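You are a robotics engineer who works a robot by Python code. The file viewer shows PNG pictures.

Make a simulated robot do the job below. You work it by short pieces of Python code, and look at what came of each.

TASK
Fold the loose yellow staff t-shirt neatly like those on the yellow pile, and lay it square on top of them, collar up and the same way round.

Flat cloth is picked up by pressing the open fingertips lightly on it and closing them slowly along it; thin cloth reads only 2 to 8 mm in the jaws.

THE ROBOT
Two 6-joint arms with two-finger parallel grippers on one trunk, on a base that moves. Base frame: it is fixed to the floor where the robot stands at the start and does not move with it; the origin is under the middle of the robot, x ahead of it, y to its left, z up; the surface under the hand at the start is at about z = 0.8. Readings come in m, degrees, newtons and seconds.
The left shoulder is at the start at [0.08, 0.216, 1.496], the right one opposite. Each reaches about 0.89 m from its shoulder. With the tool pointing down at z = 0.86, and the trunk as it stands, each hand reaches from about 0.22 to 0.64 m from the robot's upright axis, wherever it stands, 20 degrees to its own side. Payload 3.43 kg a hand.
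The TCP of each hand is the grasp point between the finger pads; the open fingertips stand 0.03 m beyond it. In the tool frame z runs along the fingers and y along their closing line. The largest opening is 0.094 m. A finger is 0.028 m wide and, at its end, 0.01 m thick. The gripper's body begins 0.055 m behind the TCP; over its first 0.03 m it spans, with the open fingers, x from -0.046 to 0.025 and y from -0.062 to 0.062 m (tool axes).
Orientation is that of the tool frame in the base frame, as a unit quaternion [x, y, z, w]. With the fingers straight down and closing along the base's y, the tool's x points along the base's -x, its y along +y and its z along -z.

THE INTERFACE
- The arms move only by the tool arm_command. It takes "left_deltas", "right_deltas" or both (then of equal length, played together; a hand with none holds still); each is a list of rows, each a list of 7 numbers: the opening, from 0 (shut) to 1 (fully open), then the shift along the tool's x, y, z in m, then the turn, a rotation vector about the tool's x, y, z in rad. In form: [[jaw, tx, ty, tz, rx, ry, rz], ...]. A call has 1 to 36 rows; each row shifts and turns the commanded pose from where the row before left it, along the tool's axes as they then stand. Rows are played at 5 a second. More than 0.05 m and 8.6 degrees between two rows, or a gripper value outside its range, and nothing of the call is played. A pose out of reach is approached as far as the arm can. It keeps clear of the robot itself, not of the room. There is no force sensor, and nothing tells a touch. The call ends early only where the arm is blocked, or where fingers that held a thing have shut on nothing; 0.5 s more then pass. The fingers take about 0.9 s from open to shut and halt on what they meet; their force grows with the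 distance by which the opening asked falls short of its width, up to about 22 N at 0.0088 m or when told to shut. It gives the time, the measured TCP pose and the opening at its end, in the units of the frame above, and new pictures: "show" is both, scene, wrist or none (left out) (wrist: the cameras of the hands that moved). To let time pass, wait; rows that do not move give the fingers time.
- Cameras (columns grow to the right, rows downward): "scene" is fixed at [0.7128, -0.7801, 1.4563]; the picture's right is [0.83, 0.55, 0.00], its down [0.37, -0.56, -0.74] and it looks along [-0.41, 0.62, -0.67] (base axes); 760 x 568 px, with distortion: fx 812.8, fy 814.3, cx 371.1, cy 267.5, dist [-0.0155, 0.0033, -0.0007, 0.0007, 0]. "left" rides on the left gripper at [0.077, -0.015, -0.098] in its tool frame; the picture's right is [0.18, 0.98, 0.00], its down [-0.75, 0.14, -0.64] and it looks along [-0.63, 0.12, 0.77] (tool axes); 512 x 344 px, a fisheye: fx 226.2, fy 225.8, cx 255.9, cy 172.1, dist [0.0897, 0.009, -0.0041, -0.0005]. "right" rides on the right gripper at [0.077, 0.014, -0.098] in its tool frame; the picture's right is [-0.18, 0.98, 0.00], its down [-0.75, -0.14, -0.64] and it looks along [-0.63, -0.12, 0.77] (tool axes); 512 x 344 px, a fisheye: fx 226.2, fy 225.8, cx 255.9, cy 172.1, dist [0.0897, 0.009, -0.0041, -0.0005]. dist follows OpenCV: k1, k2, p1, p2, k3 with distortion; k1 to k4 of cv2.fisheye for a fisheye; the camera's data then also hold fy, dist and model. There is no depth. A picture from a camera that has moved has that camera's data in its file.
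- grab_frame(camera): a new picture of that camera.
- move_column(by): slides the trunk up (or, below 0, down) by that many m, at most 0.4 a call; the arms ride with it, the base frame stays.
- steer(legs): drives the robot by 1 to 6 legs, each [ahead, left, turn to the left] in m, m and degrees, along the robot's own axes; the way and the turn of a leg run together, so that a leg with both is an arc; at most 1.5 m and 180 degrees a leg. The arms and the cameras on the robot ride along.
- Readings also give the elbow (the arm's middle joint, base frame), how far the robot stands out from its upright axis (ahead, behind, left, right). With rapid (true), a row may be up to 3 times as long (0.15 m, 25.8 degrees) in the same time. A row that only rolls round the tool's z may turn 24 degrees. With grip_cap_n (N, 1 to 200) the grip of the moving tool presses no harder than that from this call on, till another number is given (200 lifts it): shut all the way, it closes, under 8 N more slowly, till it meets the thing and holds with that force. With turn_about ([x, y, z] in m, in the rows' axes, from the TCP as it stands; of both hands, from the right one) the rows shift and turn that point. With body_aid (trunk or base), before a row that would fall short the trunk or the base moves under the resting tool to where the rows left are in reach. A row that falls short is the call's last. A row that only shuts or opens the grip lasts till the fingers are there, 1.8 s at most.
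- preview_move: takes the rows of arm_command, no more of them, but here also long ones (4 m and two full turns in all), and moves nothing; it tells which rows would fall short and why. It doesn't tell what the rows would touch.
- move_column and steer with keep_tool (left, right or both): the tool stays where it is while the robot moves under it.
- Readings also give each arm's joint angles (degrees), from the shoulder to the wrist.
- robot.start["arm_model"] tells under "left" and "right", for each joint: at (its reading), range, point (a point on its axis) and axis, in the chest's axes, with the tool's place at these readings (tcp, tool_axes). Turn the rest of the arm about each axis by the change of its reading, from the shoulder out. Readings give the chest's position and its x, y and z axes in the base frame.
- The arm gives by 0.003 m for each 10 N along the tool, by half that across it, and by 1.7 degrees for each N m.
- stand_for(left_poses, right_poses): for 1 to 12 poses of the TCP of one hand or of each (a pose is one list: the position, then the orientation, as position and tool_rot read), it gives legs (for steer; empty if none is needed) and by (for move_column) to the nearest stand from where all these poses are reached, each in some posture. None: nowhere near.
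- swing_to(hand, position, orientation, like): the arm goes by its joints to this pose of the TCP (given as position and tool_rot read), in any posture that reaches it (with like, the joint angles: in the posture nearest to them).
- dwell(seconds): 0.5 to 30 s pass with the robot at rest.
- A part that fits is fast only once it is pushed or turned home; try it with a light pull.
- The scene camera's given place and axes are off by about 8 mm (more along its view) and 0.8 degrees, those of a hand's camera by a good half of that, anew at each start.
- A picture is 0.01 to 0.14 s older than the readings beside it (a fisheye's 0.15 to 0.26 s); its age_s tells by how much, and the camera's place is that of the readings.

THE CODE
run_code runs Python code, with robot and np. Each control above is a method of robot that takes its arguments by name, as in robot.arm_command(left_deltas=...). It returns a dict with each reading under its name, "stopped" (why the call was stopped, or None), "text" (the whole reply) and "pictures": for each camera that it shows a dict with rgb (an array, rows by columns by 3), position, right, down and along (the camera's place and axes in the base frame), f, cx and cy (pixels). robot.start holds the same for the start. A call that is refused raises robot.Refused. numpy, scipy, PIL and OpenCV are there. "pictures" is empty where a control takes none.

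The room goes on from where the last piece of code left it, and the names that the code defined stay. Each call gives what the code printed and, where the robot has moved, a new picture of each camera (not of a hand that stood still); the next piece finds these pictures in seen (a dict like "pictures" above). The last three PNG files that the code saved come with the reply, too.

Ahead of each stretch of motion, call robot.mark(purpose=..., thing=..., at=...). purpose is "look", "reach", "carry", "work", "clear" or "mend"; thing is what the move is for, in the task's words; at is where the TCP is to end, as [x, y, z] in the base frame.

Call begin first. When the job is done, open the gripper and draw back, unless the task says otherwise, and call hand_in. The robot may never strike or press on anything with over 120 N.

Request:
begin()

```text
The code runs in /workdir/runs/start0.
clock: 0.0
left_position: [0.4921, -0.0366, 1.0489]
left_tool_rot: [0.001, 1.0, 0.0, -0.001]
left_opening: 0.0939
left_joint angles: [-31.5, 22.6, 0.0, 88.3, 0.0, -110.9, 31.4]
left_elbow: [0.228, 0.125, 1.176]
right_position: [0.3721, -0.5495, 1.0486]
right_tool_rot: [0.001, 1.0, 0.0, -0.001]
right_opening: 0.0939
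right_joint angles: [48.8, 16.5, 0.0, 97.5, -0.1, -114.0, -48.8]
right_elbow: [0.171, -0.32, 1.159]
trunk travel left (down, up): [-0.827, 0.013]
robot x, y, heading: [-0.003, 0.0001, 0.1]
stands out: [0.54, 0.33, 0.31, 0.61]
chest position: [0.0003, -0.0002, 1.4959]
chest axes: [[1.0, 0.0, -0.0002], [0.0, 1.0, 0.0001], [0.0002, -0.0001, 1.0]]
at 0 s; pictures: scene, right, left
```

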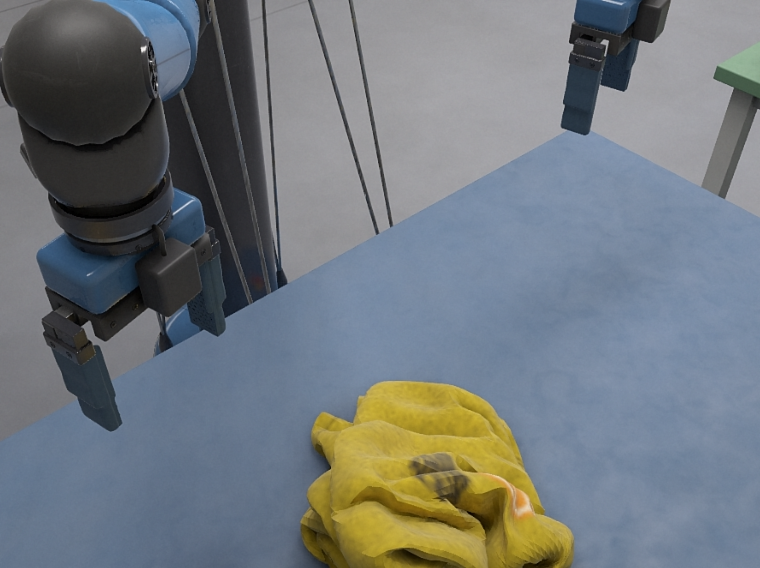

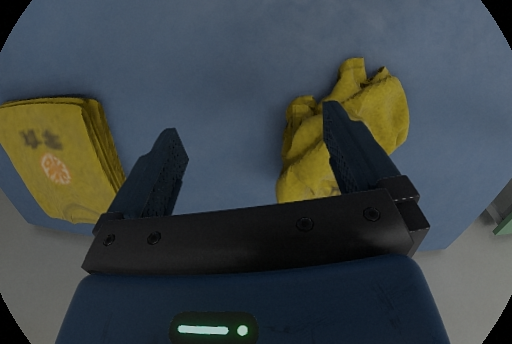

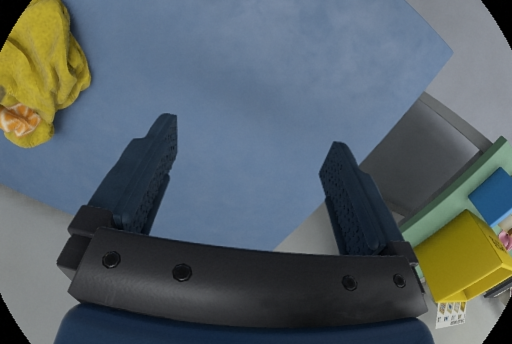

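```python
import numpy as np, cv2, os
from PIL import Image
s=robot.start
print(s.keys())
for k,v in s['pictures'].items():
    print(k,{a:(b if a!='rgb' else b.shape) for a,b in v.items()})
print(s['arm_model'])
print(s['text'])
print(os.getcwd(), os.listdir('.'))
```

```text
dict_keys(['stopped', 'text', 'clock', 'left_position', 'left_tool_rot', 'left_opening', 'left_joint angles', 'left_elbow', 'right_position', 'right_tool_rot', 'right_opening', 'right_joint angles', 'right_elbow', 'trunk travel left (down, up)', 'robot x, y, heading', 'stands out', 'chest position', 'chest axes', 'pictures', 'arm_model'])
scene {'position': array([ 0.7128, -0.7801,  1.4563]), 'right': array([0.8323, 0.5543, 0.    ]), 'down': array([ 0.3715, -0.5577, -0.7423]), 'along': array([-0.4115,  0.6178, -0.6701]), 'f': 812.8, 'cx': 371.1, 'cy': 267.5, 'fy': 814.3, 'dist': array([-0.0155,  0.0033, -0.0007,  0.0007,  0.    ]), 'model': 'radial', 'age_s': 0.061, 'rgb': (568, 760, 3)}
right {'position': array([ 0.2961, -0.5355,  1.1466]), 'right': array([1.848e-01, 9.828e-01, 3.000e-04]), 'down': array([ 0.754 , -0.142 ,  0.6413]), 'along': array([ 0.6304, -0.1184, -0.7672]), 'f': 226.2, 'cx': 255.9, 'cy': 172.1, 'fy': 225.8, 'dist': array([ 0.0897,  0.009 , -0.0041, -0.0005]), 'model': 'fisheye', 'age_s': 0.191, 'rgb': (344, 512, 3)}
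left {'position': array([ 0.4149, -0.0513,  1.1472]), 'right': array([-1.834e-01,  9.830e-01,  7.000e-04]), 'down': array([0.7541, 0.1403, 0.6416]), 'along': array([ 0.6307,  0.1181, -0.767 ]), 'f': 226.2, 'cx': 255.9, 'cy': 172.1, 'fy': 225.8, 'dist': array([ 0.0897,  0.009 , -0.0041, -0.0005]), 'model': 'fisheye', 'age_s': 0.194, 'rgb': (344, 512, 3)}
{'left': {'at': [-31.47, 22.56, 0.0, 88.32, 0.01, -110.94, 31.41], 'range': [[-107.0, 107.0], [-66.0, 124.0], [0.0, 0.0], [2.0, 147.0], [-164.0, 164.0], [-115.0, 115.0], [-172.0, 172.0]], 'point': [[0.0797, 0.2158, 0.1021], [0.0797, 0.2158, 0.0002], [0.1153, 0.194, -0.1002], [0.2275, 0.1254, -0.3203], [0.3197, 0.0689, -0.3186], [0.4918, -0.0364, -0.2416], [0.4918, -0.0364, -0.3116]], 'axis': [[-0.0002, 0.0001, 1.0], [-0.522, -0.8529, 0.0], [0.0, 0.0, 0.0], [-0.522, -0.8529, 0.0], [-0.7969, 0.4877, -0.3566], [-0.5221, -0.8529, 0.0002], [0.0008, -0.0002, 1.0]], 'slides': [False, False, False, False, False, False, False], 'tcp': [0.4917, -0.0364, -0.4466], 'tool_axes': [[-1.0, 0.0011, 0.0008], [0.0011, 1.0, 0.0002], [-0.0008, 0.0002, -1.0]]}, 'right': {'at': [48.8, 16.46, 0.0, 97.46, -0.06, -113.95, -48.76], 'range': [[-107.0, 107.0], [-66.0, 124.0], [0.0, 0.0], [2.0, 147.0], [-164.0, 164.0], [-115.0, 115.0], [-172.0, 172.0]], 'point': [[0.0797, -0.2154, 0.1021], [0.0797, -0.2154, 0.0003], [0.1, -0.2386, -0.104], [0.1708, -0.3194, -0.3368], [0.2418, -0.4006, -0.3294], [0.3718, -0.5491, -0.2418], [0.3718, -0.5492, -0.3118]], 'axis': [[0.0002, -0.0001, -1.0], [-0.7524, -0.6587, -0.0001], [0.0, 0.0, 0.0], [-0.7524, -0.6587, -0.0001], [0.602, -0.6878, 0.4056], [-0.7527, -0.6584, 0.0008], [-0.0009, -0.0003, -1.0]], 'slides': [False, False, False, False, False, False, False], 'tcp': [0.3717, -0.5492, -0.4468], 'tool_axes': [[-1.0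, 0.0011, 0.0009], [0.0011, 1.0, -0.0003], [-0.0009, -0.0003, -1.0]]}}
clock: 0.0
left_position: [0.4921, -0.0366, 1.0489]
left_tool_rot: [0.001, 1.0, 0.0, -0.001]
left_opening: 0.0939
left_joint angles: [-31.5, 22.6, 0.0, 88.3, 0.0, -110.9, 31.4]
left_elbow: [0.228, 0.125, 1.176]
right_position: [0.3721, -0.5495, 1.0486]
right_tool_rot: [0.001, 1.0, 0.0, -0.001]
right_opening: 0.0939
right_joint angles: [48.8, 16.5, 0.0, 97.5, -0.1, -114.0, -48.8]
right_elbow: [0.171, -0.32, 1.159]
trunk travel left (down, up): [-0.827, 0.013]
robot x, y, heading: [-0.003, 0.0001, 0.1]
stands out: [0.54, 0.33, 0.31, 0.61]
chest position: [0.0003, -0.0002, 1.4959]
chest axes: [[1.0, 0.0, -0.0002], [0.0, 1.0, 0.0001], [0.0002, -0.0001, 1.0]]
/workdir/runs/start0 ['now.json', '.link', '.new', '.mark', '.shown', 'printed.txt', 'pics']
at 0 s; pictures: none, as the robot has not moved
```

```python
from scipy.spatial.transform import Rotation as Rot
def proj(cam,P):
    P=np.asarray(P,float); d=P-cam['position']
    x=d@cam['right']; y=d@cam['down']; z=d@cam['along']
    k=cam['dist']
    if cam['model']=='fisheye':
        r=np.hypot(x,y)+1e-12; th=np.arctan2(r,z)
        td=th*(1+k[0]*th**2+k[1]*th**4+k[2]*th**6+k[3]*th**8)
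        u=cam['f']*td*x/r+cam['cx']; v=cam['fy']*td*y/r+cam['cy']
        ok=th<1.45
    else:
        zz=np.where(z>1e-3,z,1e-3)
        a=x/zz;b=y/zz;r2=a*a+b*b
        rad=1+k[0]*r2+k[1]*r2**2+k[4]*r2**3
        u=cam['f']*(a*rad+2*k[2]*a*b+k[3]*(r2+2*a*a))+cam['cx']
        v=cam['fy']*(b*rad+k[2]*(r2+2*b*b)+2*k[3]*a*b)+cam['cy']
        ok=(z>0.05)&(r2<1.5)
    return np.stack([np.where(ok,u,-1e4),np.where(ok,v,-1e4)],-1)
def ray(cam,u,v):
    K=np.array([[cam['f'],0,cam['cx']],[0,cam['fy'],cam['cy']],[0,0,1.]])
    p=np.array([[[u,v]]],float)
    if cam['model']=='fisheye':
        a=(u-cam['cx'])/cam['f'];b=(v-cam['cy'])/cam['fy'];td=np.hypot(a,b)+1e-12;k=cam['dist'];th=td
        for i in range(30):
            th=td/(1+k[0]*th**2+k[1]*th**4+k[2]*th**6+k[3]*th**8)
        d=np.array([np.sin(th)*a/td,np.sin(th)*b/td,np.cos(th)])
    else:
        q=cv2.undistortPoints(p,K,cam['dist'])[0,0]; d=np.array([q[0],q[1],1.])
    d=d[0]*cam['right']+d[1]*cam['down']+d[2]*cam['along']
    return d/np.linalg.norm(d)
def hit(cam,u,v,z=0.8):
    d=ray(cam,u,v); return cam['position']+d*(z-cam['position'][2])/d[2]
def tri(obs):
    A=np.zeros((3,3));b=np.zeros(3)
    for cam,u,v in obs:
        d=ray(cam,u,v);M=np.eye(3)-np.outer(d,d);A+=M;b+=M@cam['position']
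    p=np.linalg.solve(A,b)
    return p,[float(np.linalg.norm(np.cross(p-c['position'],ray(c,u,v)))) for c,u,v in obs]
def ortho(cam,xr=(0.1,1.0),yr=(-1.1,0.3),z=0.8,res=0.0015,grid=True,gain=1.0):
    # up=+x, left=+y
    xs=np.arange(xr[1],xr[0],-res); ys=np.arange(yr[1],yr[0],-res)
    X,Y=np.meshgrid(xs,ys,indexing='ij')
    uv=proj(cam,np.stack([X,Y,np.full_like(X,z)],-1)).astype(np.float32)
    im=cv2.remap(np.ascontiguousarray(cam['rgb']),uv[...,0],uv[...,1],cv2.INTER_CUBIC)
    im=np.clip(im.astype(float)*gain,0,255).astype(np.uint8)
    if grid:
        ov=im.copy()
        for x in np.arange(np.ceil(xr[0]*10)/10,xr[1],0.1):
            r=int(round((xr[1]-x)/res)); cv2.line(ov,(0,r),(im.shape[1],r),(255,255,255),1)
        for y in np.arange(np.ceil(yr[0]*10)/10,yr[1],0.1):
            c=int(round((yr[1]-y)/res)); cv2.line(ov,(c,0),(c,im.shape[0]),(255,255,255),1)
        im=cv2.addWeighted(ov,0.35,im,0.65,0)
        for x in np.arange(np.ceil(xr[0]*10)/10,xr[1],0.1):
            r=int(round((xr[1]-x)/res)); cv2.putText(im,'%.1f'%x,(2,r-2),0,0.4,(255,255,255),1)
        for y in np.arange(np.ceil(yr[0]*10)/10,yr[1],0.1):
            c=int(round((yr[1]-y)/res)); cv2.putText(im,'%.1f'%y,(c+2,12),0,0.4,(255,255,255),1)
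    return im
def save(im,name): Image.fromarray(im).save(name)
def crop(cam,x0,y0,x1,y1,k=3,gain=1.0):
    im=cv2.resize(np.ascontiguousarray(cam['rgb'][y0:y1,x0:x1]),None,fx=k,fy=k,interpolation=cv2.INTER_CUBIC)
    return np.clip(im.astype(float)*gain,0,255).astype(np.uint8)
P0=s['pictures']
save(ortho(P0['scene'],xr=(0.1,1.1),yr=(-1.3,0.4)),'a.png')
save(ortho(P0['right'],xr=(0.1,1.1),yr=(-1.3,0.4),gain=1.5),'b.png')
save(ortho(P0['left'],xr=(0.1,1.1),yr=(-1.3,0.4)),'c.png')
```

```text
at 0 s; pictures: a.png, b.png, c.png
```

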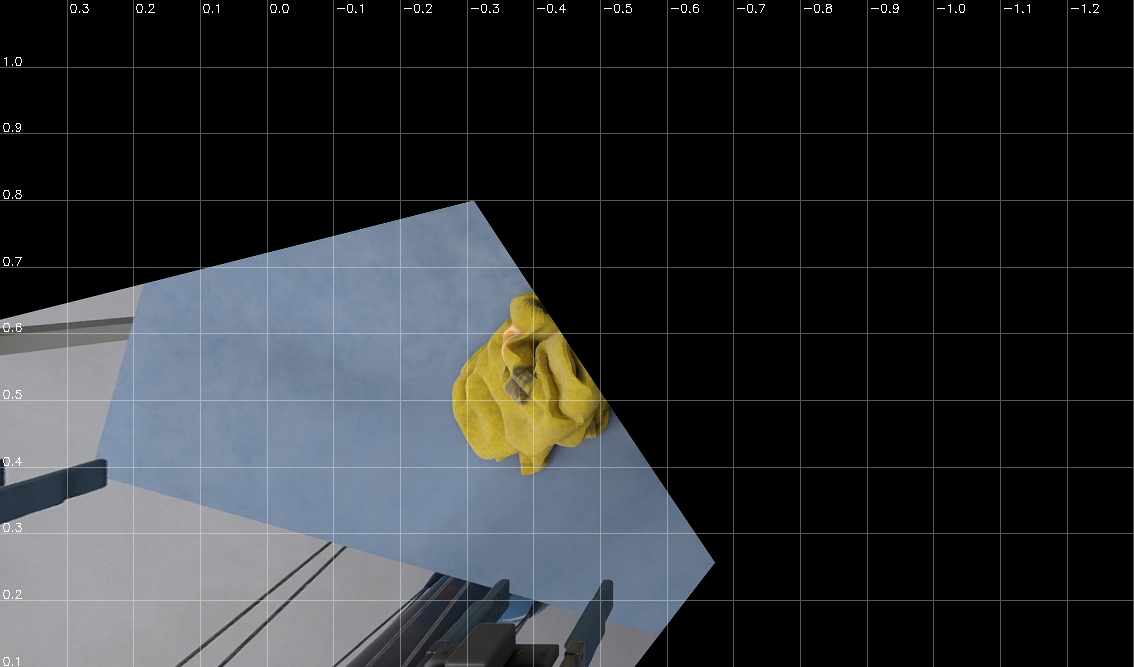

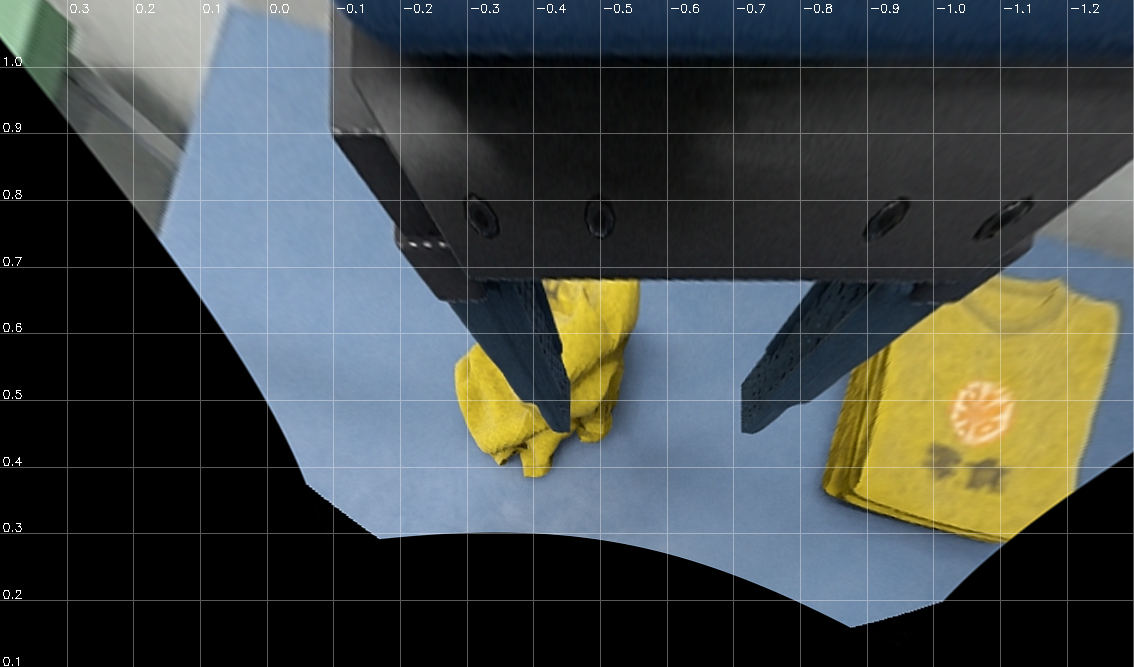

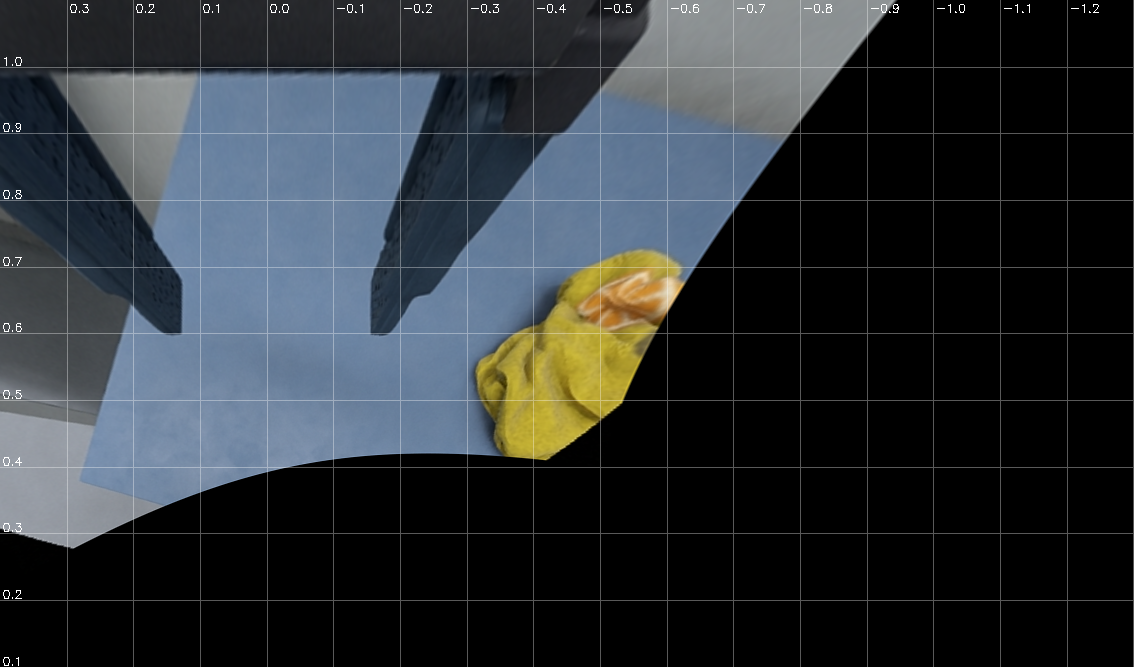

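```python
save(crop(P0['scene'],280,360,600,568,k=4),'a.png')
save(crop(P0['right'],0,40,440,260,k=3,gain=1.6),'b.png')
save(crop(P0['left'],0,0,180,180,k=5,gain=1.2),'c.png')
```

```text
at 0 s; pictures: a.png, b.png, c.png
```

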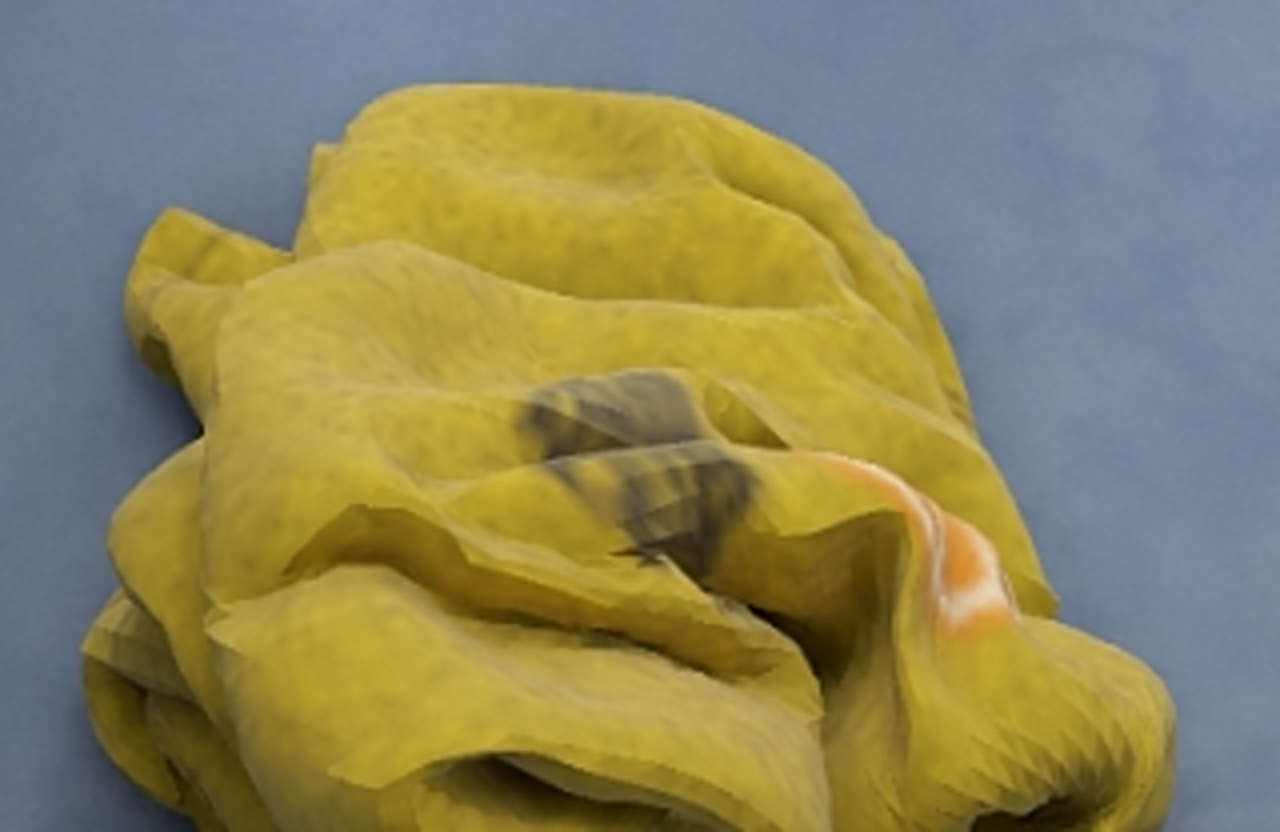

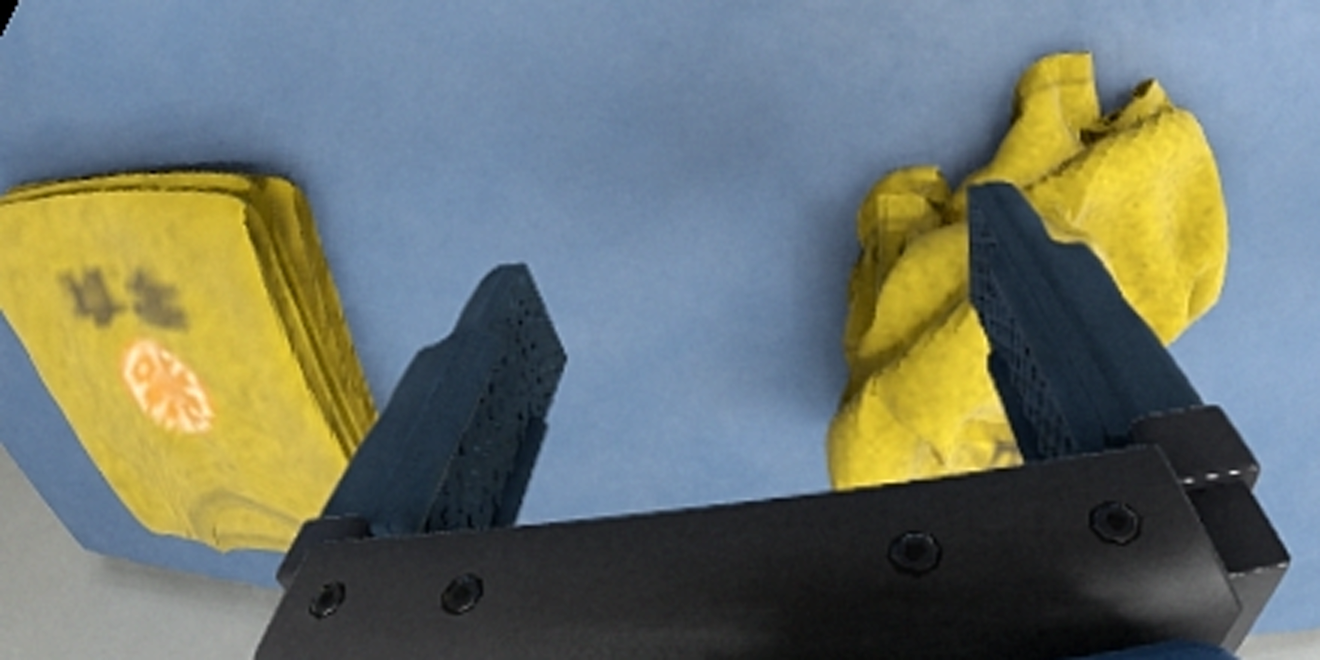

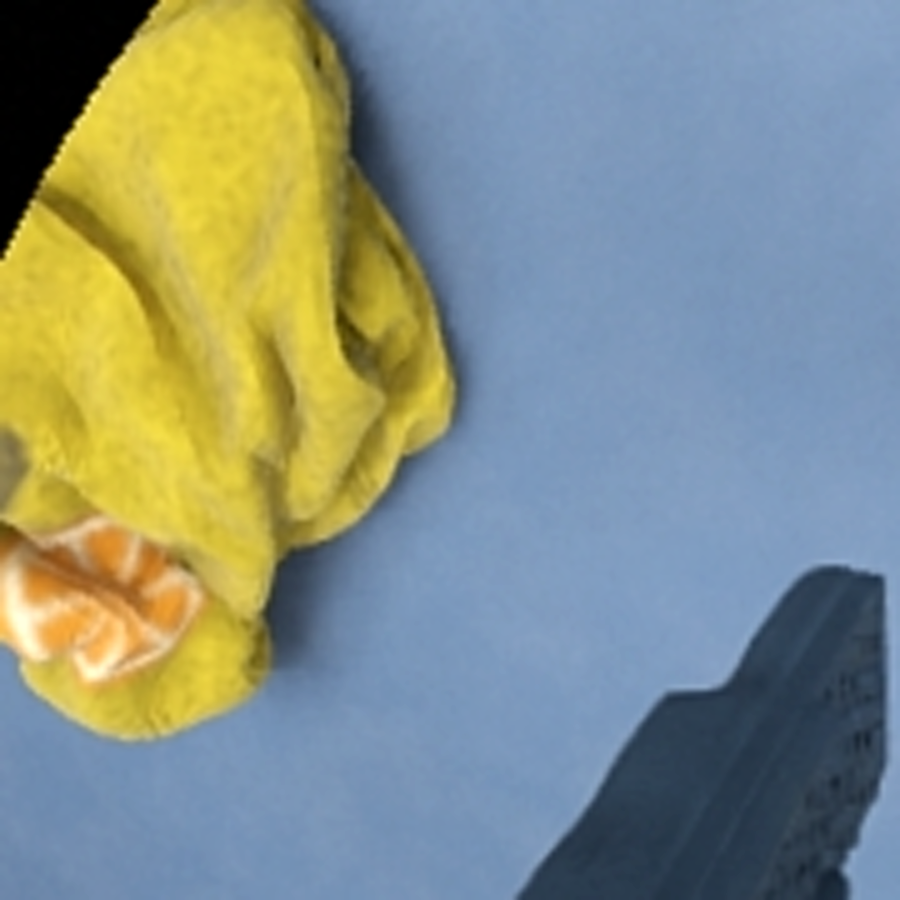

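```python
S,L,R=P0['scene'],P0['left'],P0['right']
print('corner',tri([(S,586,129),(L,454,52)]))
a=hit(S,0,441);b=hit(S,380,233);c=hit(S,560,137)
print(a,b,c,np.degrees(np.arctan2(*(c-a)[[0,1]])))
print('far right corner',hit(R,30,223),'far left (L)',hit(L,272,250),'far left(R)',hit(R,447,249))
print('far edge',hit(L,0,184),hit(L,70,213),hit(L,200,240))
print('left edge',hit(S,759,218),hit(S,620,145),hit(L,420,93),hit(L,300,228))
for z in (0.2,0.3,0.4): print('rod foot',z,hit(S,281,275,z),hit(S,163,340,z))
AM=s['arm_model']
def fk(hand,q):
    m=AM[hand];Rm=np.eye(3);t=np.zeros(3);pts=[]
    for i in range(7):
        ax=np.array(m['axis'][i]);p=np.array(m['point'][i]);pts.append(Rm@p+t)
        if np.linalg.norm(ax)<0.5: continue
        r=Rot.from_rotvec(ax/np.linalg.norm(ax)*np.radians(q[i]-m['at'][i])).as_matrix()
        t=Rm@(p-r@p)+t;Rm=Rm@r
    return Rm@np.array(m['tcp'])+t,Rm@np.array(m['tool_axes']).T,pts
for h in('left','right'):
    p,Rm,pts=fk(h,[0,0,0,0,0,0,0]);print(h,p.round(3),Rm.round(2),np.round(pts,3))
```

```text
corner (array([0.3764585 , 0.34031789, 0.74412468]), [0.004779227946578342, 0.004779227946578455])
[ 0.14775469 -0.58701185  0.8       ] [ 0.28312003 -0.11471345  0.8       ] [0.38227908 0.21558215 0.8       ] 16.288784978462466
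far right corner [ 0.66587701 -1.43572398  0.8       ] far left (L) [0.98562588 0.10348626 0.8       ] far left(R) [1.1049349  0.07265782 0.8       ]
far edge [ 0.89528412 -0.77885436  0.8       ] [ 0.95668048 -0.51028622  0.8       ] [ 0.97425163 -0.10662762  0.8       ]
left edge [0.6750496  0.18270442 0.8       ] [0.46322932 0.24441117 0.8       ] [0.46808818 0.25357921 0.8       ] [0.86629647 0.14991615 0.8       ]
rod foot 0.2 [-0.2158154   0.24280848  0.2       ] [-0.29695408 -0.05351197  0.2       ]
rod foot 0.3 [-0.14189871  0.16138617  0.3       ] [-0.21657884 -0.11134752  0.3       ]
rod foot 0.4 [-0.06798202  0.07996386  0.4       ] [-0.13620361 -0.16918307  0.4       ]
left [ 0.08   0.216 -0.885] [[-1. -0.  0.]
 [-0.  1. -0.]
 [-0. -0. -1.]] [[ 0.08   0.216  0.102]
 [ 0.08   0.216  0.   ]
 [ 0.08   0.216 -0.109]
 [ 0.117  0.216 -0.362]
 [ 0.08   0.216 -0.464]
 [ 0.08   0.216 -0.68 ]
 [ 0.08   0.216 -0.75 ]]
right [ 0.08  -0.216 -0.885] [[-1.  0.  0.]
 [ 0.  1. -0.]
 [-0. -0. -1.]] [[ 0.08  -0.215  0.102]
 [ 0.08  -0.215  0.   ]
 [ 0.08  -0.215 -0.108]
 [ 0.117 -0.215 -0.362]
 [ 0.08  -0.216 -0.464]
 [ 0.08  -0.216 -0.68 ]
 [ 0.08  -0.216 -0.75 ]]
at 0 s; pictures: none, as the robot has not moved
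```

```python
TH=np.radians(-15.3)
EU=np.array([np.cos(TH),np.sin(TH),0]);EV=np.array([-np.sin(TH),np.cos(TH),0]);EZ=np.array([0,0,1.])
RT=np.stack([EU,EV,EZ],1)
def W(u,v,z): return u*EU+v*EV+z*EZ
def T(p): return RT.T@np.asarray(p,float)
def tcam(c):
    c=dict(c)
    for k in('position','right','down','along'): c[k]=T(c[k])
    return c
ST=dict(s)
def drive(u,v,hd=-15.3,**kw):
    global ST
    x,y,h=ST['robot x, y, heading'];d=W(u,v,0)[:2]-[x,y];dt=hd-h
    a=-np.radians(h+dt/2);w=np.array([[np.cos(a),-np.sin(a)],[np.sin(a),np.cos(a)]])@d
    if abs(dt)>0.5: w=w*(np.radians(dt)/2)/np.sin(np.radians(dt)/2)
    r=robot.steer(legs=[[float(w[0]),float(w[1]),float(dt)]],**kw);ST=r;print(w,dt,r['stopped'],r['robot x, y, heading']);return r
robot.mark(purpose='reach',thing='loose yellow t-shirt',at=W(0.49,-0.187,1.049).tolist())
r=drive(0.0,-0.15)
print(r['text'])
```

```text
[-0.01716267 -0.14879733] -15.4 None [-0.0354, -0.1446, -15.3]
clock: 2.2
left_position: [0.4261, -0.3157, 1.049]
left_tool_rot: [0.135, 0.991, 0.002, 0.0]
left_opening: 0.0939
left_joint angles: [-31.5, 22.6, 0.0, 88.3, 0.0, -110.9, 31.4]
left_elbow: [0.215, -0.088, 1.176]
right_position: [0.1739, -0.7782, 1.0474]
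right_tool_rot: [0.135, 0.991, 0.001, -0.001]
right_opening: 0.0939
right_joint angles: [48.8, 16.5, 0.0, 97.4, -0.1, -113.9, -48.8]
right_elbow: [0.042, -0.501, 1.159]
trunk travel left (down, up): [-0.827, 0.013]
robot x, y, heading: [-0.0354, -0.1446, -15.3]
stands out: [0.54, 0.36, 0.34, 0.61]
chest position: [-0.0387, -0.1504, 1.4959]
chest axes: [[0.9639, -0.2662, 0.0002], [0.2662, 0.9639, 0.0021], [-0.0008, -0.002, 1.0]]
at 2 s; pictures: scene, right, left
```

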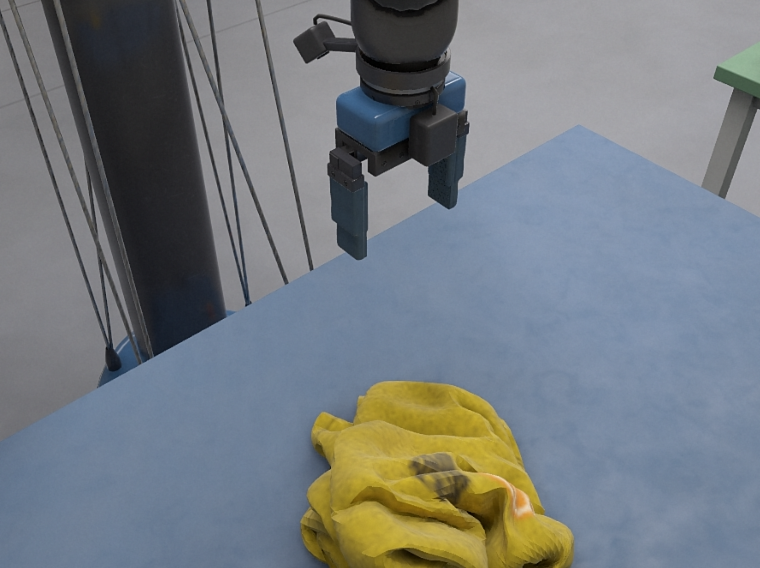

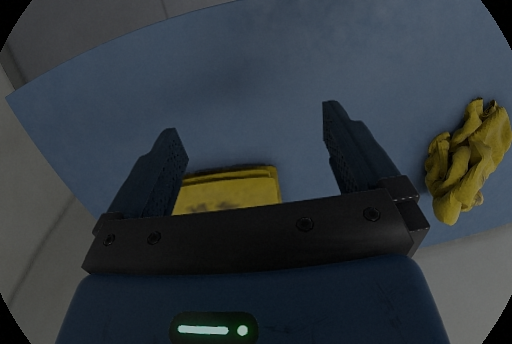

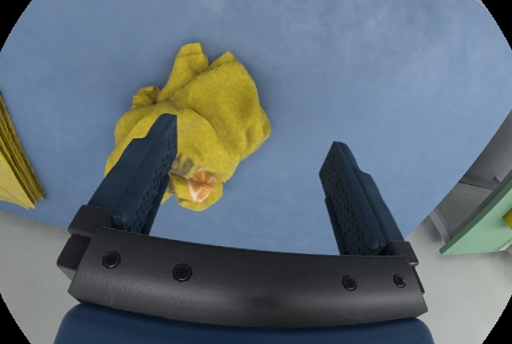

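```python
P1={k:tcam(v) for k,v in seen.items()}
P0t={k:tcam(v) for k,v in P0.items()}
save(ortho(P1['left'],xr=(0.2,1.15),yr=(-1.25,0.45)),'a.png')
save(ortho(P1['right'],xr=(0.2,1.15),yr=(-1.3,0.45),gain=2),'b.png')
a=crop(P1['left'],90,30,290,230,k=4,gain=1.2);b=crop(P1['right'],400,85,512,235,k=5.3334,gain=2.3)
save(np.hstack([a,b[:800]]),'c.png')
```

```text
at 2 s; pictures: a.png, b.png, c.png
```

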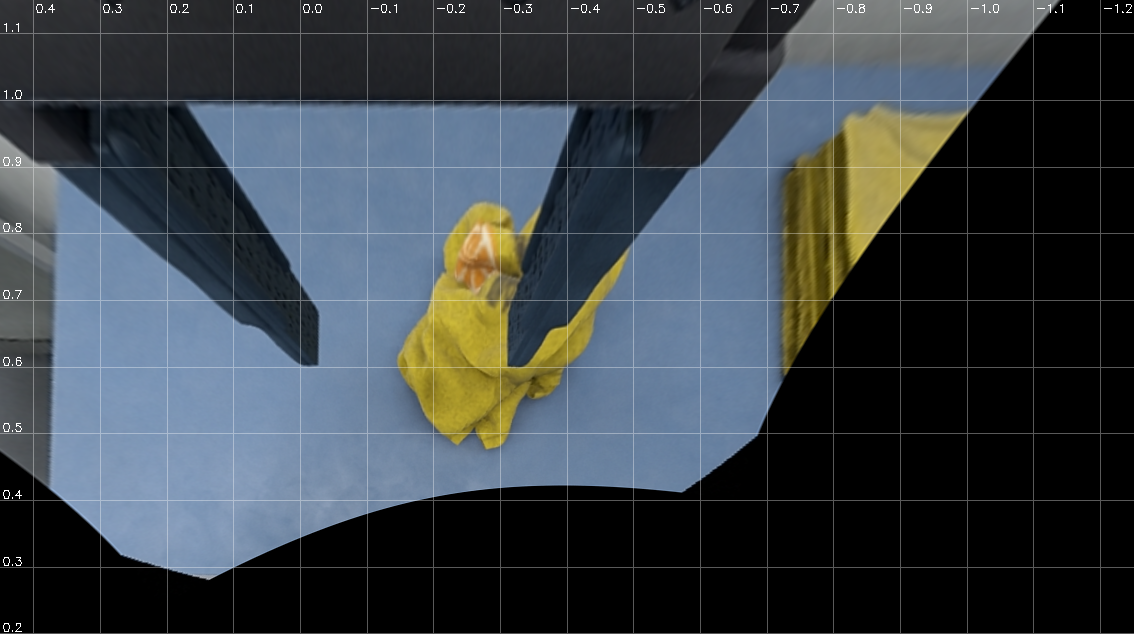

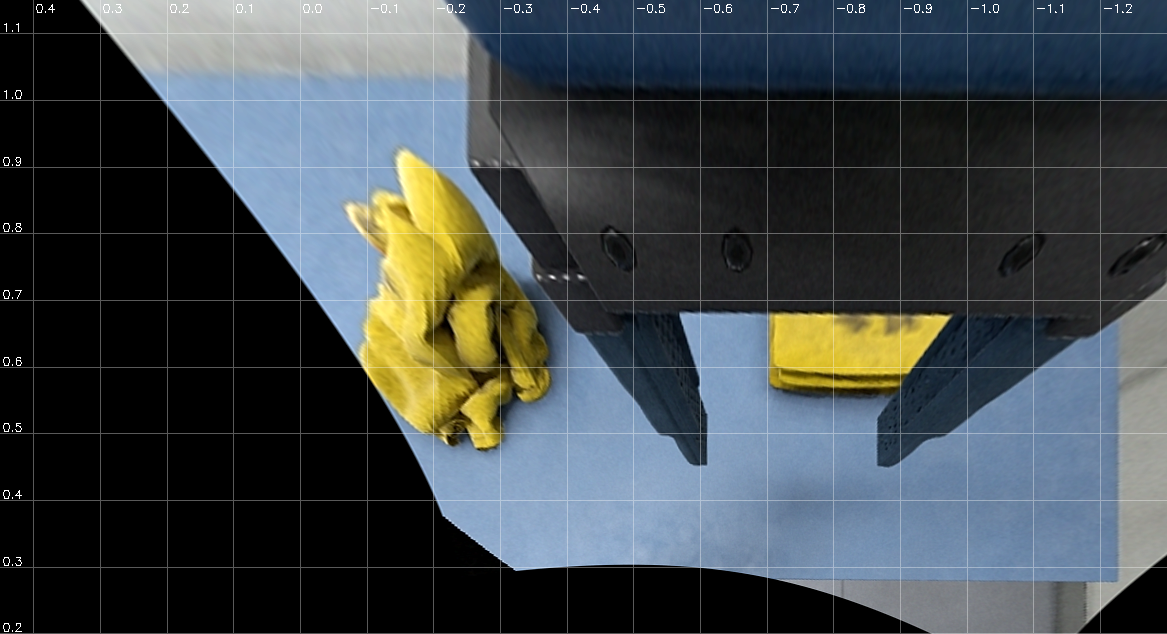

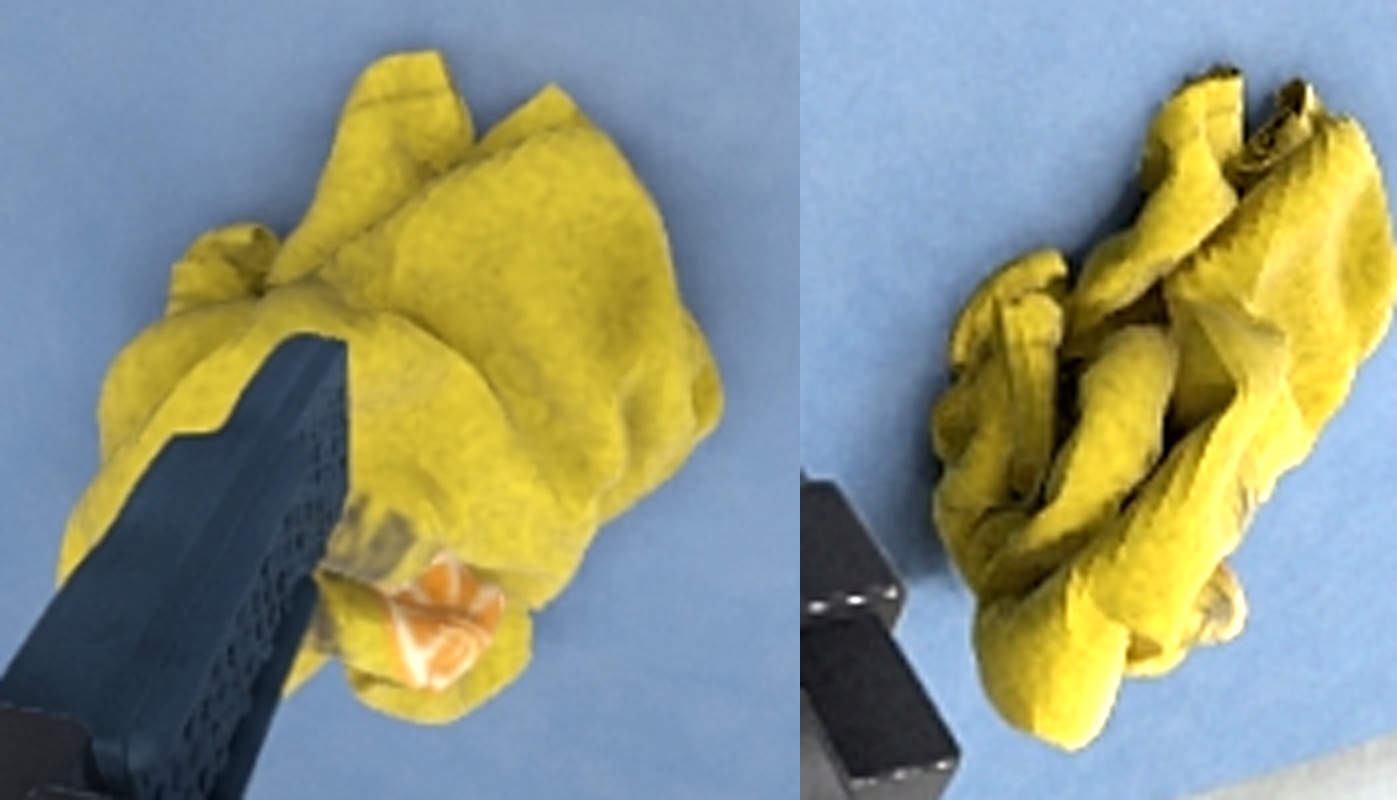

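```python
S=P1['scene'];L1=P1['left'];R1=P1['right'];L0=P0t['left'];R0=P0t['right']
np.set_printoptions(precision=4,suppress=True)
print('logo top',tri([(L1,198,202),(L0,18.4,136),(S,516,517.5)]))
print('hem bit A corner',tri([(L1,90+438/4,30+52/4),(R0,1090/3,40+53/3),(R1,400+440/5.333,85+72/5.333),(S,280+175/4,360+208/4)]))
print('hem bit B corner',tri([(L1,90+553/4,30+85/4),(R0,1153/3,40+80/3),(R1,400+508/5.333,85+82/5.333),(S,280+318/4,360+145/4)]))
print('corner',tri([(S,579,125),(L0,454,52)]), hit(S,579,125),hit(L0,454,52))
# multi-view silhouette carving of the heap
def ymask(c):
    im=c['rgb'].astype(float);return (im[...,0]>im[...,2]*1.15+3)
def bluem(c):
    im=cv2.GaussianBlur(c['rgb'],(3,3),0).astype(float);return (im[...,2]>im[...,0]*1.15)
def armmask(c,name):
    m=np.zeros(c['rgb'].shape[:2],np.uint8)
    if name=='left':
        cv2.fillPoly(m,[np.array([[50,344],[52,260],[72,205],[125,140],[160,110],[181,110],[180,160],[155,236],[330,252],[316,175],[330,138],[350,140],[400,215],[428,280],[440,344]])],1)
    if name=='right':
        cv2.fillPoly(m,[np.array([[50,344],[78,265],[98,212],[135,155],[165,124],[180,126],[192,160],[176,214],[338,192],[320,135],[320,98],[340,98],[400,172],[434,225],[455,344]])],1)
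    return m>0
us=np.arange(0.45,0.9,0.004);vs=np.arange(-0.45,-0.1,0.004);zs=np.arange(0.8,0.95,0.004)
G=np.stack(np.meshgrid(us,vs,zs,indexing='ij'),-1);occ=np.ones(G.shape[:3],bool)
for c,n in((S,'s'),(L1,'left'),(L0,'left'),(R0,'right'),(R1,'right')):
    bg=bluem(c)&~armmask(c,n)
    uv=np.round(proj(c,G)).astype(int);h,w=bg.shape
    ins=(uv[...,0]>=0)&(uv[...,0]<w)&(uv[...,1]>=0)&(uv[...,1]<h)
    occ&=~(ins&bg[np.clip(uv[...,1],0,h-1),np.clip(uv[...,0],0,w-1)])
Hh=np.where(occ,G[...,2],0.8).max(-1)
im=cv2.applyColorMap(((Hh[::-1,::-1]-0.8)/0.15*255).astype(np.uint8),cv2.COLORMAP_JET)[...,::-1]
save(cv2.resize(im,None,fx=6,fy=6,interpolation=0),'a.png')
for u in np.arange(0.66,0.84,0.02):
    i=np.argmin(abs(us-u));print('%.2f'%u,' '.join('%3d'%round((Hh[i,np.argmin(abs(vs-v))]-0.8)*1000) for v in np.arange(-0.16,-0.39,-0.02)))
save(np.hstack([ortho(L1,(0.45,0.9),(-0.45,-0.1),z=0.86,res=0.0007),ortho(S,(0.45,0.9),(-0.45,-0.1),z=0.86,res=0.0007)]),'b.png')
```

```text
logo top (array([ 0.7132, -0.2541,  0.8884]), [0.0017852593202607326, 0.0013892473551499916, 0.002881203266033824])
hem bit A corner (array([ 0.4764, -0.2716,  0.806 ]), [0.004571711987037287, 0.0026269730377220316, 0.002208600741935044, 0.005678279147411708])
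hem bit B corner (array([ 0.4831, -0.2299,  0.8042]), [0.00410892186686979, 0.0027805308517198954, 0.003660509554238464, 0.0054403239274676985])
corner (array([0.2785, 0.4044, 0.7651]), [0.00041035078273368855, 0.0004103507827338388]) [0.3097 0.3559 0.8   ] [0.2906 0.3725 0.8   ]
0.66   0  20  52  60  76 100 116 116 124 124 136 144
0.68   0   0  48  60  92 104 104 112 112 124 136 128
0.70   0   0   0  84  96  92 104 100 112 124 124   0
0.72   0   0   0  60  80  92  88  80 112 112  88 116
0.74   0   0   0  56  80  76  84  60 148 148 148 148
0.76   0   0   0   0  48  72 148 148 148 148 148 148
0.78   0   0   0   0   0  36 136 148 148 148 148 148
0.80   0   0   0   0   0   0 148 148 148 148 148 148
0.82   0   0   0   0 140 148 148 148 148 148 148 148
at 2 s; pictures: a.png, b.png
```

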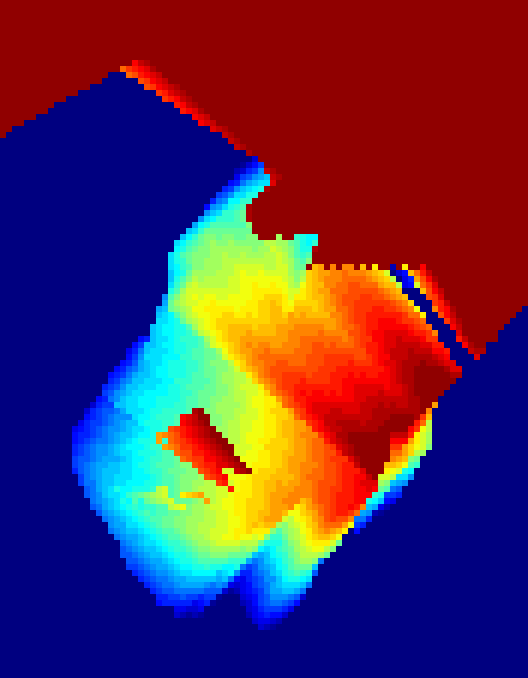

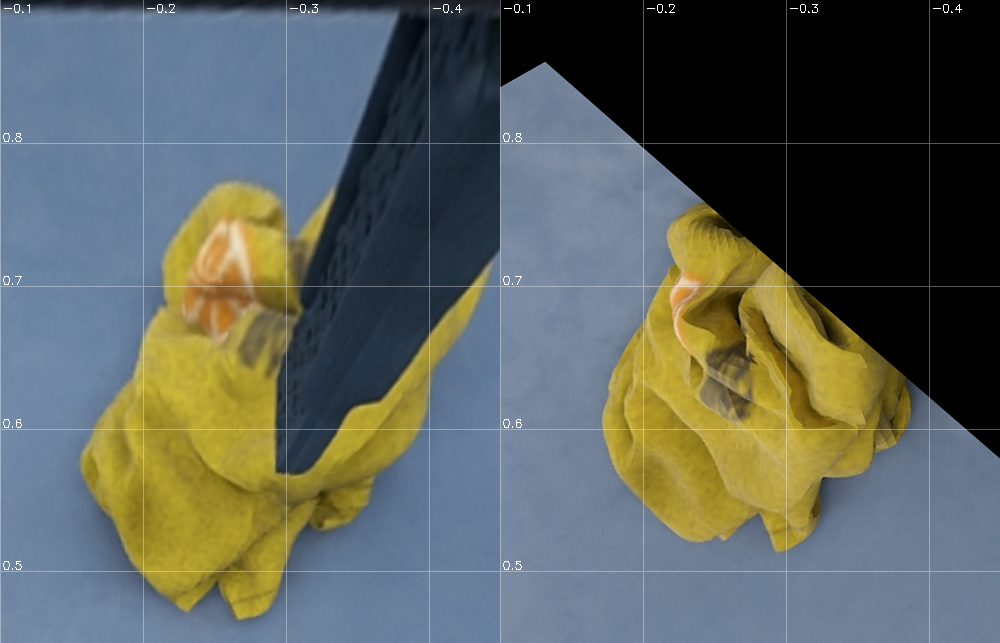

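```python
from scipy.optimize import least_squares
from scipy.spatial.transform import Slerp
from scipy.interpolate import PchipInterpolator
RD=np.diag([-1.,1,-1])
def ori(yaw=0,tilt=0,roll=0,spin=0):
    # table frame: lean of 'tilt' toward azimuth 'yaw'; spin turns about the fingers (ccw from above)
    return Rot.from_euler('ZYXZ'[:3],[yaw,-tilt,roll],degrees=True).as_matrix()@Rot.from_euler('z',spin,degrees=True).as_matrix()@RD
def pose(h,st=None):
    st=st or ST
    return T(st[h+'_position']),RT.T@Rot.from_quat(st[h+'_tool_rot']).as_matrix()
def chest(st=None):
    st=st or ST
    return T(st['chest position']),RT.T@np.array(st['chest axes']).T
def ik(h,p,Rm,q0=None,dz=0,ch=None):
    c,A=ch or chest();c=c+[0,0,dz];pl=A.T@(np.array(p)-c);Rl=A.T@Rm
    idx=[0,1,3,4,5,6];rg=np.array(AM[h]['range'])[idx]
    q0=np.array(ST[h+'_joint angles'] if q0 is None else q0,float)
    def f(x):
        q=np.zeros(7);q[idx]=x;a,B,_=fk(h,q)
        return np.r_[(a-pl)*1000,Rot.from_matrix(B@Rl.T).as_rotvec()*200]
    r=least_squares(f,np.clip(q0[idx],rg[:,0]+.1,rg[:,1]-.1),bounds=(rg[:,0],rg[:,1]),max_nfev=40)
    q=np.zeros(7);q[idx]=r.x
    return q,float(np.linalg.norm(r.fun))
def reachmap(dz,tilt):
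    out=[]
    for z in (0.83,0.9,1.0,1.1,1.2,1.4,1.6):
        ok=[]
        for r in np.arange(0.1,0.9,0.01):
            t=np.radians(tilt);wr=r-0.205*np.sin(t);wz=z+0.205*np.cos(t)-(1.496+dz)
            d=np.hypot(wr,wz);a,b=0.364,0.320
            if d>a+b-0.004 or d<0.15: continue
            el=np.pi-np.arccos((a*a+b*b-d*d)/(2*a*b))
            if np.degrees(el)+12.4>147: continue
            fa=np.arctan2(wr,-wz)+np.arccos((b*b+d*d-a*a)/(2*b*d))
            if abs(np.degrees(fa)+6.6-tilt)<114: ok.append(r)
        out.append('%.2f:%s'%(z,'%.2f-%.2f'%(ok[0],ok[-1]) if ok else '--'))
    print(dz,tilt,' '.join(out))
for dz in(0,-0.1,-0.2,-0.3):
    for t in(0,15,30,60,90): reachmap(dz,t)
print(chest())
```

```text
0 0 0.83:0.10-0.49 0.90:0.10-0.55 1.00:0.10-0.61 1.10:0.53-0.65 1.20:0.62-0.67 1.40:0.67-0.67 1.60:--
0 15 0.83:0.10-0.54 0.90:0.10-0.60 1.00:0.10-0.66 1.10:0.24-0.70 1.20:0.57-0.72 1.40:0.69-0.72 1.60:--
0 30 0.83:0.10-0.57 0.90:0.10-0.63 1.00:0.10-0.70 1.10:0.26-0.74 1.20:0.41-0.77 1.40:0.65-0.77 1.60:0.69-0.72
0 60 0.83:0.10-0.55 0.90:0.10-0.64 1.00:0.10-0.73 1.10:0.10-0.79 1.20:0.37-0.82 1.40:0.45-0.85 1.60:0.60-0.82
0 90 0.83:0.10-0.34 0.90:0.10-0.53 1.00:0.10-0.67 1.10:0.10-0.75 1.20:0.10-0.81 1.40:0.46-0.87 1.60:0.46-0.87
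-0.1 0 0.83:0.10-0.57 0.90:0.10-0.61 1.00:0.53-0.65 1.10:0.62-0.67 1.20:0.66-0.67 1.40:-- 1.60:--
-0.1 15 0.83:0.10-0.62 0.90:0.10-0.66 1.00:0.24-0.70 1.10:0.57-0.72 1.20:0.65-0.73 1.40:0.69-0.70 1.60:--
-0.1 30 0.83:0.10-0.66 0.90:0.10-0.70 1.00:0.26-0.74 1.10:0.41-0.77 1.20:0.58-0.78 1.40:0.68-0.75 1.60:0.66-0.66
-0.1 60 0.83:0.10-0.67 0.90:0.10-0.73 1.00:0.10-0.79 1.10:0.37-0.82 1.20:0.43-0.85 1.40:0.55-0.84 1.60:0.62-0.78
-0.1 90 0.83:0.10-0.58 0.90:0.10-0.67 1.00:0.10-0.75 1.10:0.10-0.81 1.20:0.39-0.85 1.40:0.48-0.88 1.60:0.46-0.85
-0.2 0 0.83:0.10-0.62 0.90:0.53-0.65 1.00:0.62-0.67 1.10:0.66-0.67 1.20:0.67-0.67 1.40:-- 1.60:--
-0.2 15 0.83:0.10-0.67 0.90:0.24-0.70 1.00:0.57-0.72 1.10:0.65-0.73 1.20:0.69-0.72 1.40:-- 1.60:--
-0.2 30 0.83:0.10-0.71 0.90:0.26-0.74 1.00:0.41-0.77 1.10:0.58-0.78 1.20:0.65-0.77 1.40:0.69-0.72 1.60:--
-0.2 60 0.83:0.10-0.75 0.90:0.10-0.79 1.00:0.37-0.82 1.10:0.43-0.85 1.20:0.45-0.85 1.40:0.60-0.82 1.60:0.60-0.72
-0.2 90 0.83:0.10-0.70 0.90:0.10-0.75 1.00:0.10-0.81 1.10:0.39-0.85 1.20:0.46-0.87 1.40:0.46-0.87 1.60:0.48-0.81
-0.3 0 0.83:0.57-0.66 0.90:0.62-0.67 1.00:0.66-0.67 1.10:0.67-0.67 1.20:-- 1.40:-- 1.60:--
-0.3 15 0.83:0.46-0.71 0.90:0.57-0.72 1.00:0.65-0.73 1.10:0.69-0.72 1.20:0.69-0.70 1.40:-- 1.60:--
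-0.3 30 0.83:0.30-0.75 0.90:0.41-0.77 1.00:0.58-0.78 1.10:0.65-0.77 1.20:0.68-0.75 1.40:0.66-0.66 1.60:--
-0.3 60 0.83:0.10-0.80 0.90:0.37-0.82 1.00:0.43-0.85 1.10:0.45-0.85 1.20:0.55-0.84 1.40:0.62-0.78 1.60:0.56-0.63
-0.3 90 0.83:0.10-0.77 0.90:0.10-0.81 1.00:0.39-0.85 1.10:0.46-0.87 1.20:0.48-0.88 1.40:0.46-0.85 1.60:0.46-0.75
(array([ 0.0024, -0.1553,  1.4959]), array([[ 1.    ,  0.0024, -0.0002],
       [-0.0024,  1.    , -0.0021],
       [ 0.0002,  0.0021,  1.    ]]))
at 2 s; pictures: none, as the robot has not moved
```

```python
CMD={}
def sync(hs=('left','right')):
    for h in hs:
        p,Rm=pose(h);CMD[h]=[p,Rm,CMD[h][2] if h in CMD else 1.0]
def status(r=None):
    r=r or ST
    if r.get('stopped'): print('STOPPED',r['stopped'])
    for h in('left','right'):
        p,Rm=pose(h,r)
        print(h,p.round(4),'err',((p-CMD[h][0])*1000).round(1),'z-axis',Rm[:,2].round(2),'open %.4f'%r[h+'_opening'],r[h+'_joint angles'])
    print('t',r['clock'],'chest',T(r['chest position']).round(3))
def path(h,wps,n=None,step=0.03,astep=7.0,smooth=True):
    # wps: list of (p,R,jaw); returns list of poses
    p0,R0_,j0=CMD[h];ps=[p0];Rs=[R0_];js=[j0]
    for p,Rm,j in wps:
        ps.append(np.array(p,float) if p is not None else ps[-1]);Rs.append(Rm if Rm is not None else Rs[-1]);js.append(j if j is not None else js[-1])
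    ps=np.array(ps);rr=Rot.from_matrix(np.array(Rs))
    d=[max(np.linalg.norm(ps[i+1]-ps[i])/step,np.degrees((rr[i].inv()*rr[i+1]).magnitude())/astep,1e-3) for i in range(len(ps)-1)]
    return ps,rr,js,np.array(d)
def sample(ps,rr,js,d,n,ease=True):
    t=np.r_[0,np.cumsum(d)];t=t/t[-1];x=np.arange(1,n+1)/n
    if ease and n>3:
        w=np.ones(n);w[0]=0.55;w[-1]=0.5;x=np.cumsum(w)/w.sum()
    x=np.clip(x,0,1)
    P=PchipInterpolator(t,ps)(x) if len(ps)>2 else ps[0]+np.outer(x,ps[1]-ps[0])
    Rm=Slerp(t,rr)(x).as_matrix();J=np.interp(x,t,js)
    return list(zip(P,Rm,J))
def rows_of(h,seq):
    p,Rm,_=CMD[h];rows=[]
    for q,Q,j in seq:
        rows.append([float(np.clip(j,0,1))]+[float(a) for a in Rm.T@(q-p)]+[float(a) for a in Rot.from_matrix(Rm.T@Q).as_rotvec()]);p,Rm=q,Q
    return rows
def check(h,seq,verbose=False,dz=0,q=None):
    q=ST[h+'_joint angles'] if q is None else q;bad=0;mx=0
    for i,(p,Rm,j) in enumerate(seq):
        q2,e=ik(h,p,Rm,q,dz=dz);mx=max(mx,np.abs(q2-q).max());q=q2
        if e>1.5: bad+=1
        if verbose or e>1.5: print(h,i,p.round(3),q.round(0),'err %.1f'%e)
    print(h,'rows',len(seq),'bad',bad,'max joint step %.1f'%mx,'end',q.round(0))
    return bad==0
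PIC={};HIST=[]
def play(seqs,show='both',dry=False,force=False,**kw):
    global ST
    ok=all([check(h,q) for h,q in seqs.items()])
    if dry: return ok
    if not ok and not force: print('NOT PLAYED');return None
    n=len(next(iter(seqs.values())))
    for a in range(0,n,36):
        args={h+'_deltas':rows_of(h,q[a:a+36]) for h,q in seqs.items()}
        if show and a+36>=n: args['show']=show
        r=robot.arm_command(**args,**kw);ST=r
        for h,q in seqs.items(): CMD[h]=list(q[a:a+36][-1])
        if r['stopped']:
            status();print(r['text']);sync(seqs.keys());return r
    for k,v in r['pictures'].items(): PIC[k]=tcam(v)
    status();return r
def plan(left=None,right=None,step=0.035,astep=7.0,n=None,ease=True):
    pl={h:path(h,w,step=step,astep=astep) for h,w in(('left',left),('right',right)) if w is not None}
    if len(pl)==2 and len(left)==len(right):
        d=np.maximum(pl['left'][3],pl['right'][3]);pl={h:v[:3]+(d,) for h,v in pl.items()}
    n=n or max(1,int(np.ceil(max(v[3].sum() for v in pl.values())+(1 if ease else 0))))
    return {h:sample(*v,n,ease) for h,v in pl.items()}
def go(left=None,right=None,step=0.035,astep=7.0,n=None,ease=True,**kw):
    return play(plan(left,right,step,astep,n,ease),**kw)
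def column(by,**kw):
    global ST
    ST=robot.move_column(by=by,**kw);sync();status()
def look(*names):
    out={}
    for n in names or('scene','left','right'):
        g=robot.grab_frame(camera=n);g=g['pictures'][n] if 'pictures' in g else g
        PIC[n]=out[n]=tcam(g)
    HIST.append(out);return out
def mark(pu,thing,p): robot.mark(purpose=pu,thing=thing,at=[float(a) for a in RT@np.array(p,float)])
sync()
mark('reach','loose yellow t-shirt',(0.49,-0.19,0.95))
column(-0.10)
P2=look()
save(crop(P2['left'],40,20,330,260,k=4,gain=1.2),'a.png')
```

```text
left [ 0.4944 -0.1895  0.9497] err [0. 0. 0.] z-axis [ 0.  0. -1.] open 0.0939 [-31.5, 22.6, 0.0, 88.5, 0.0, -111.1, 31.4]
right [ 0.3738 -0.7021  0.9492] err [0. 0. 0.] z-axis [-0. -0. -1.] open 0.0939 [48.8, 16.5, 0.0, 97.5, -0.1, -114.0, -48.8]
t 4.0 chest [ 0.003 -0.152  1.396]
at 4 s; pictures: scene, right, left, a.png
```

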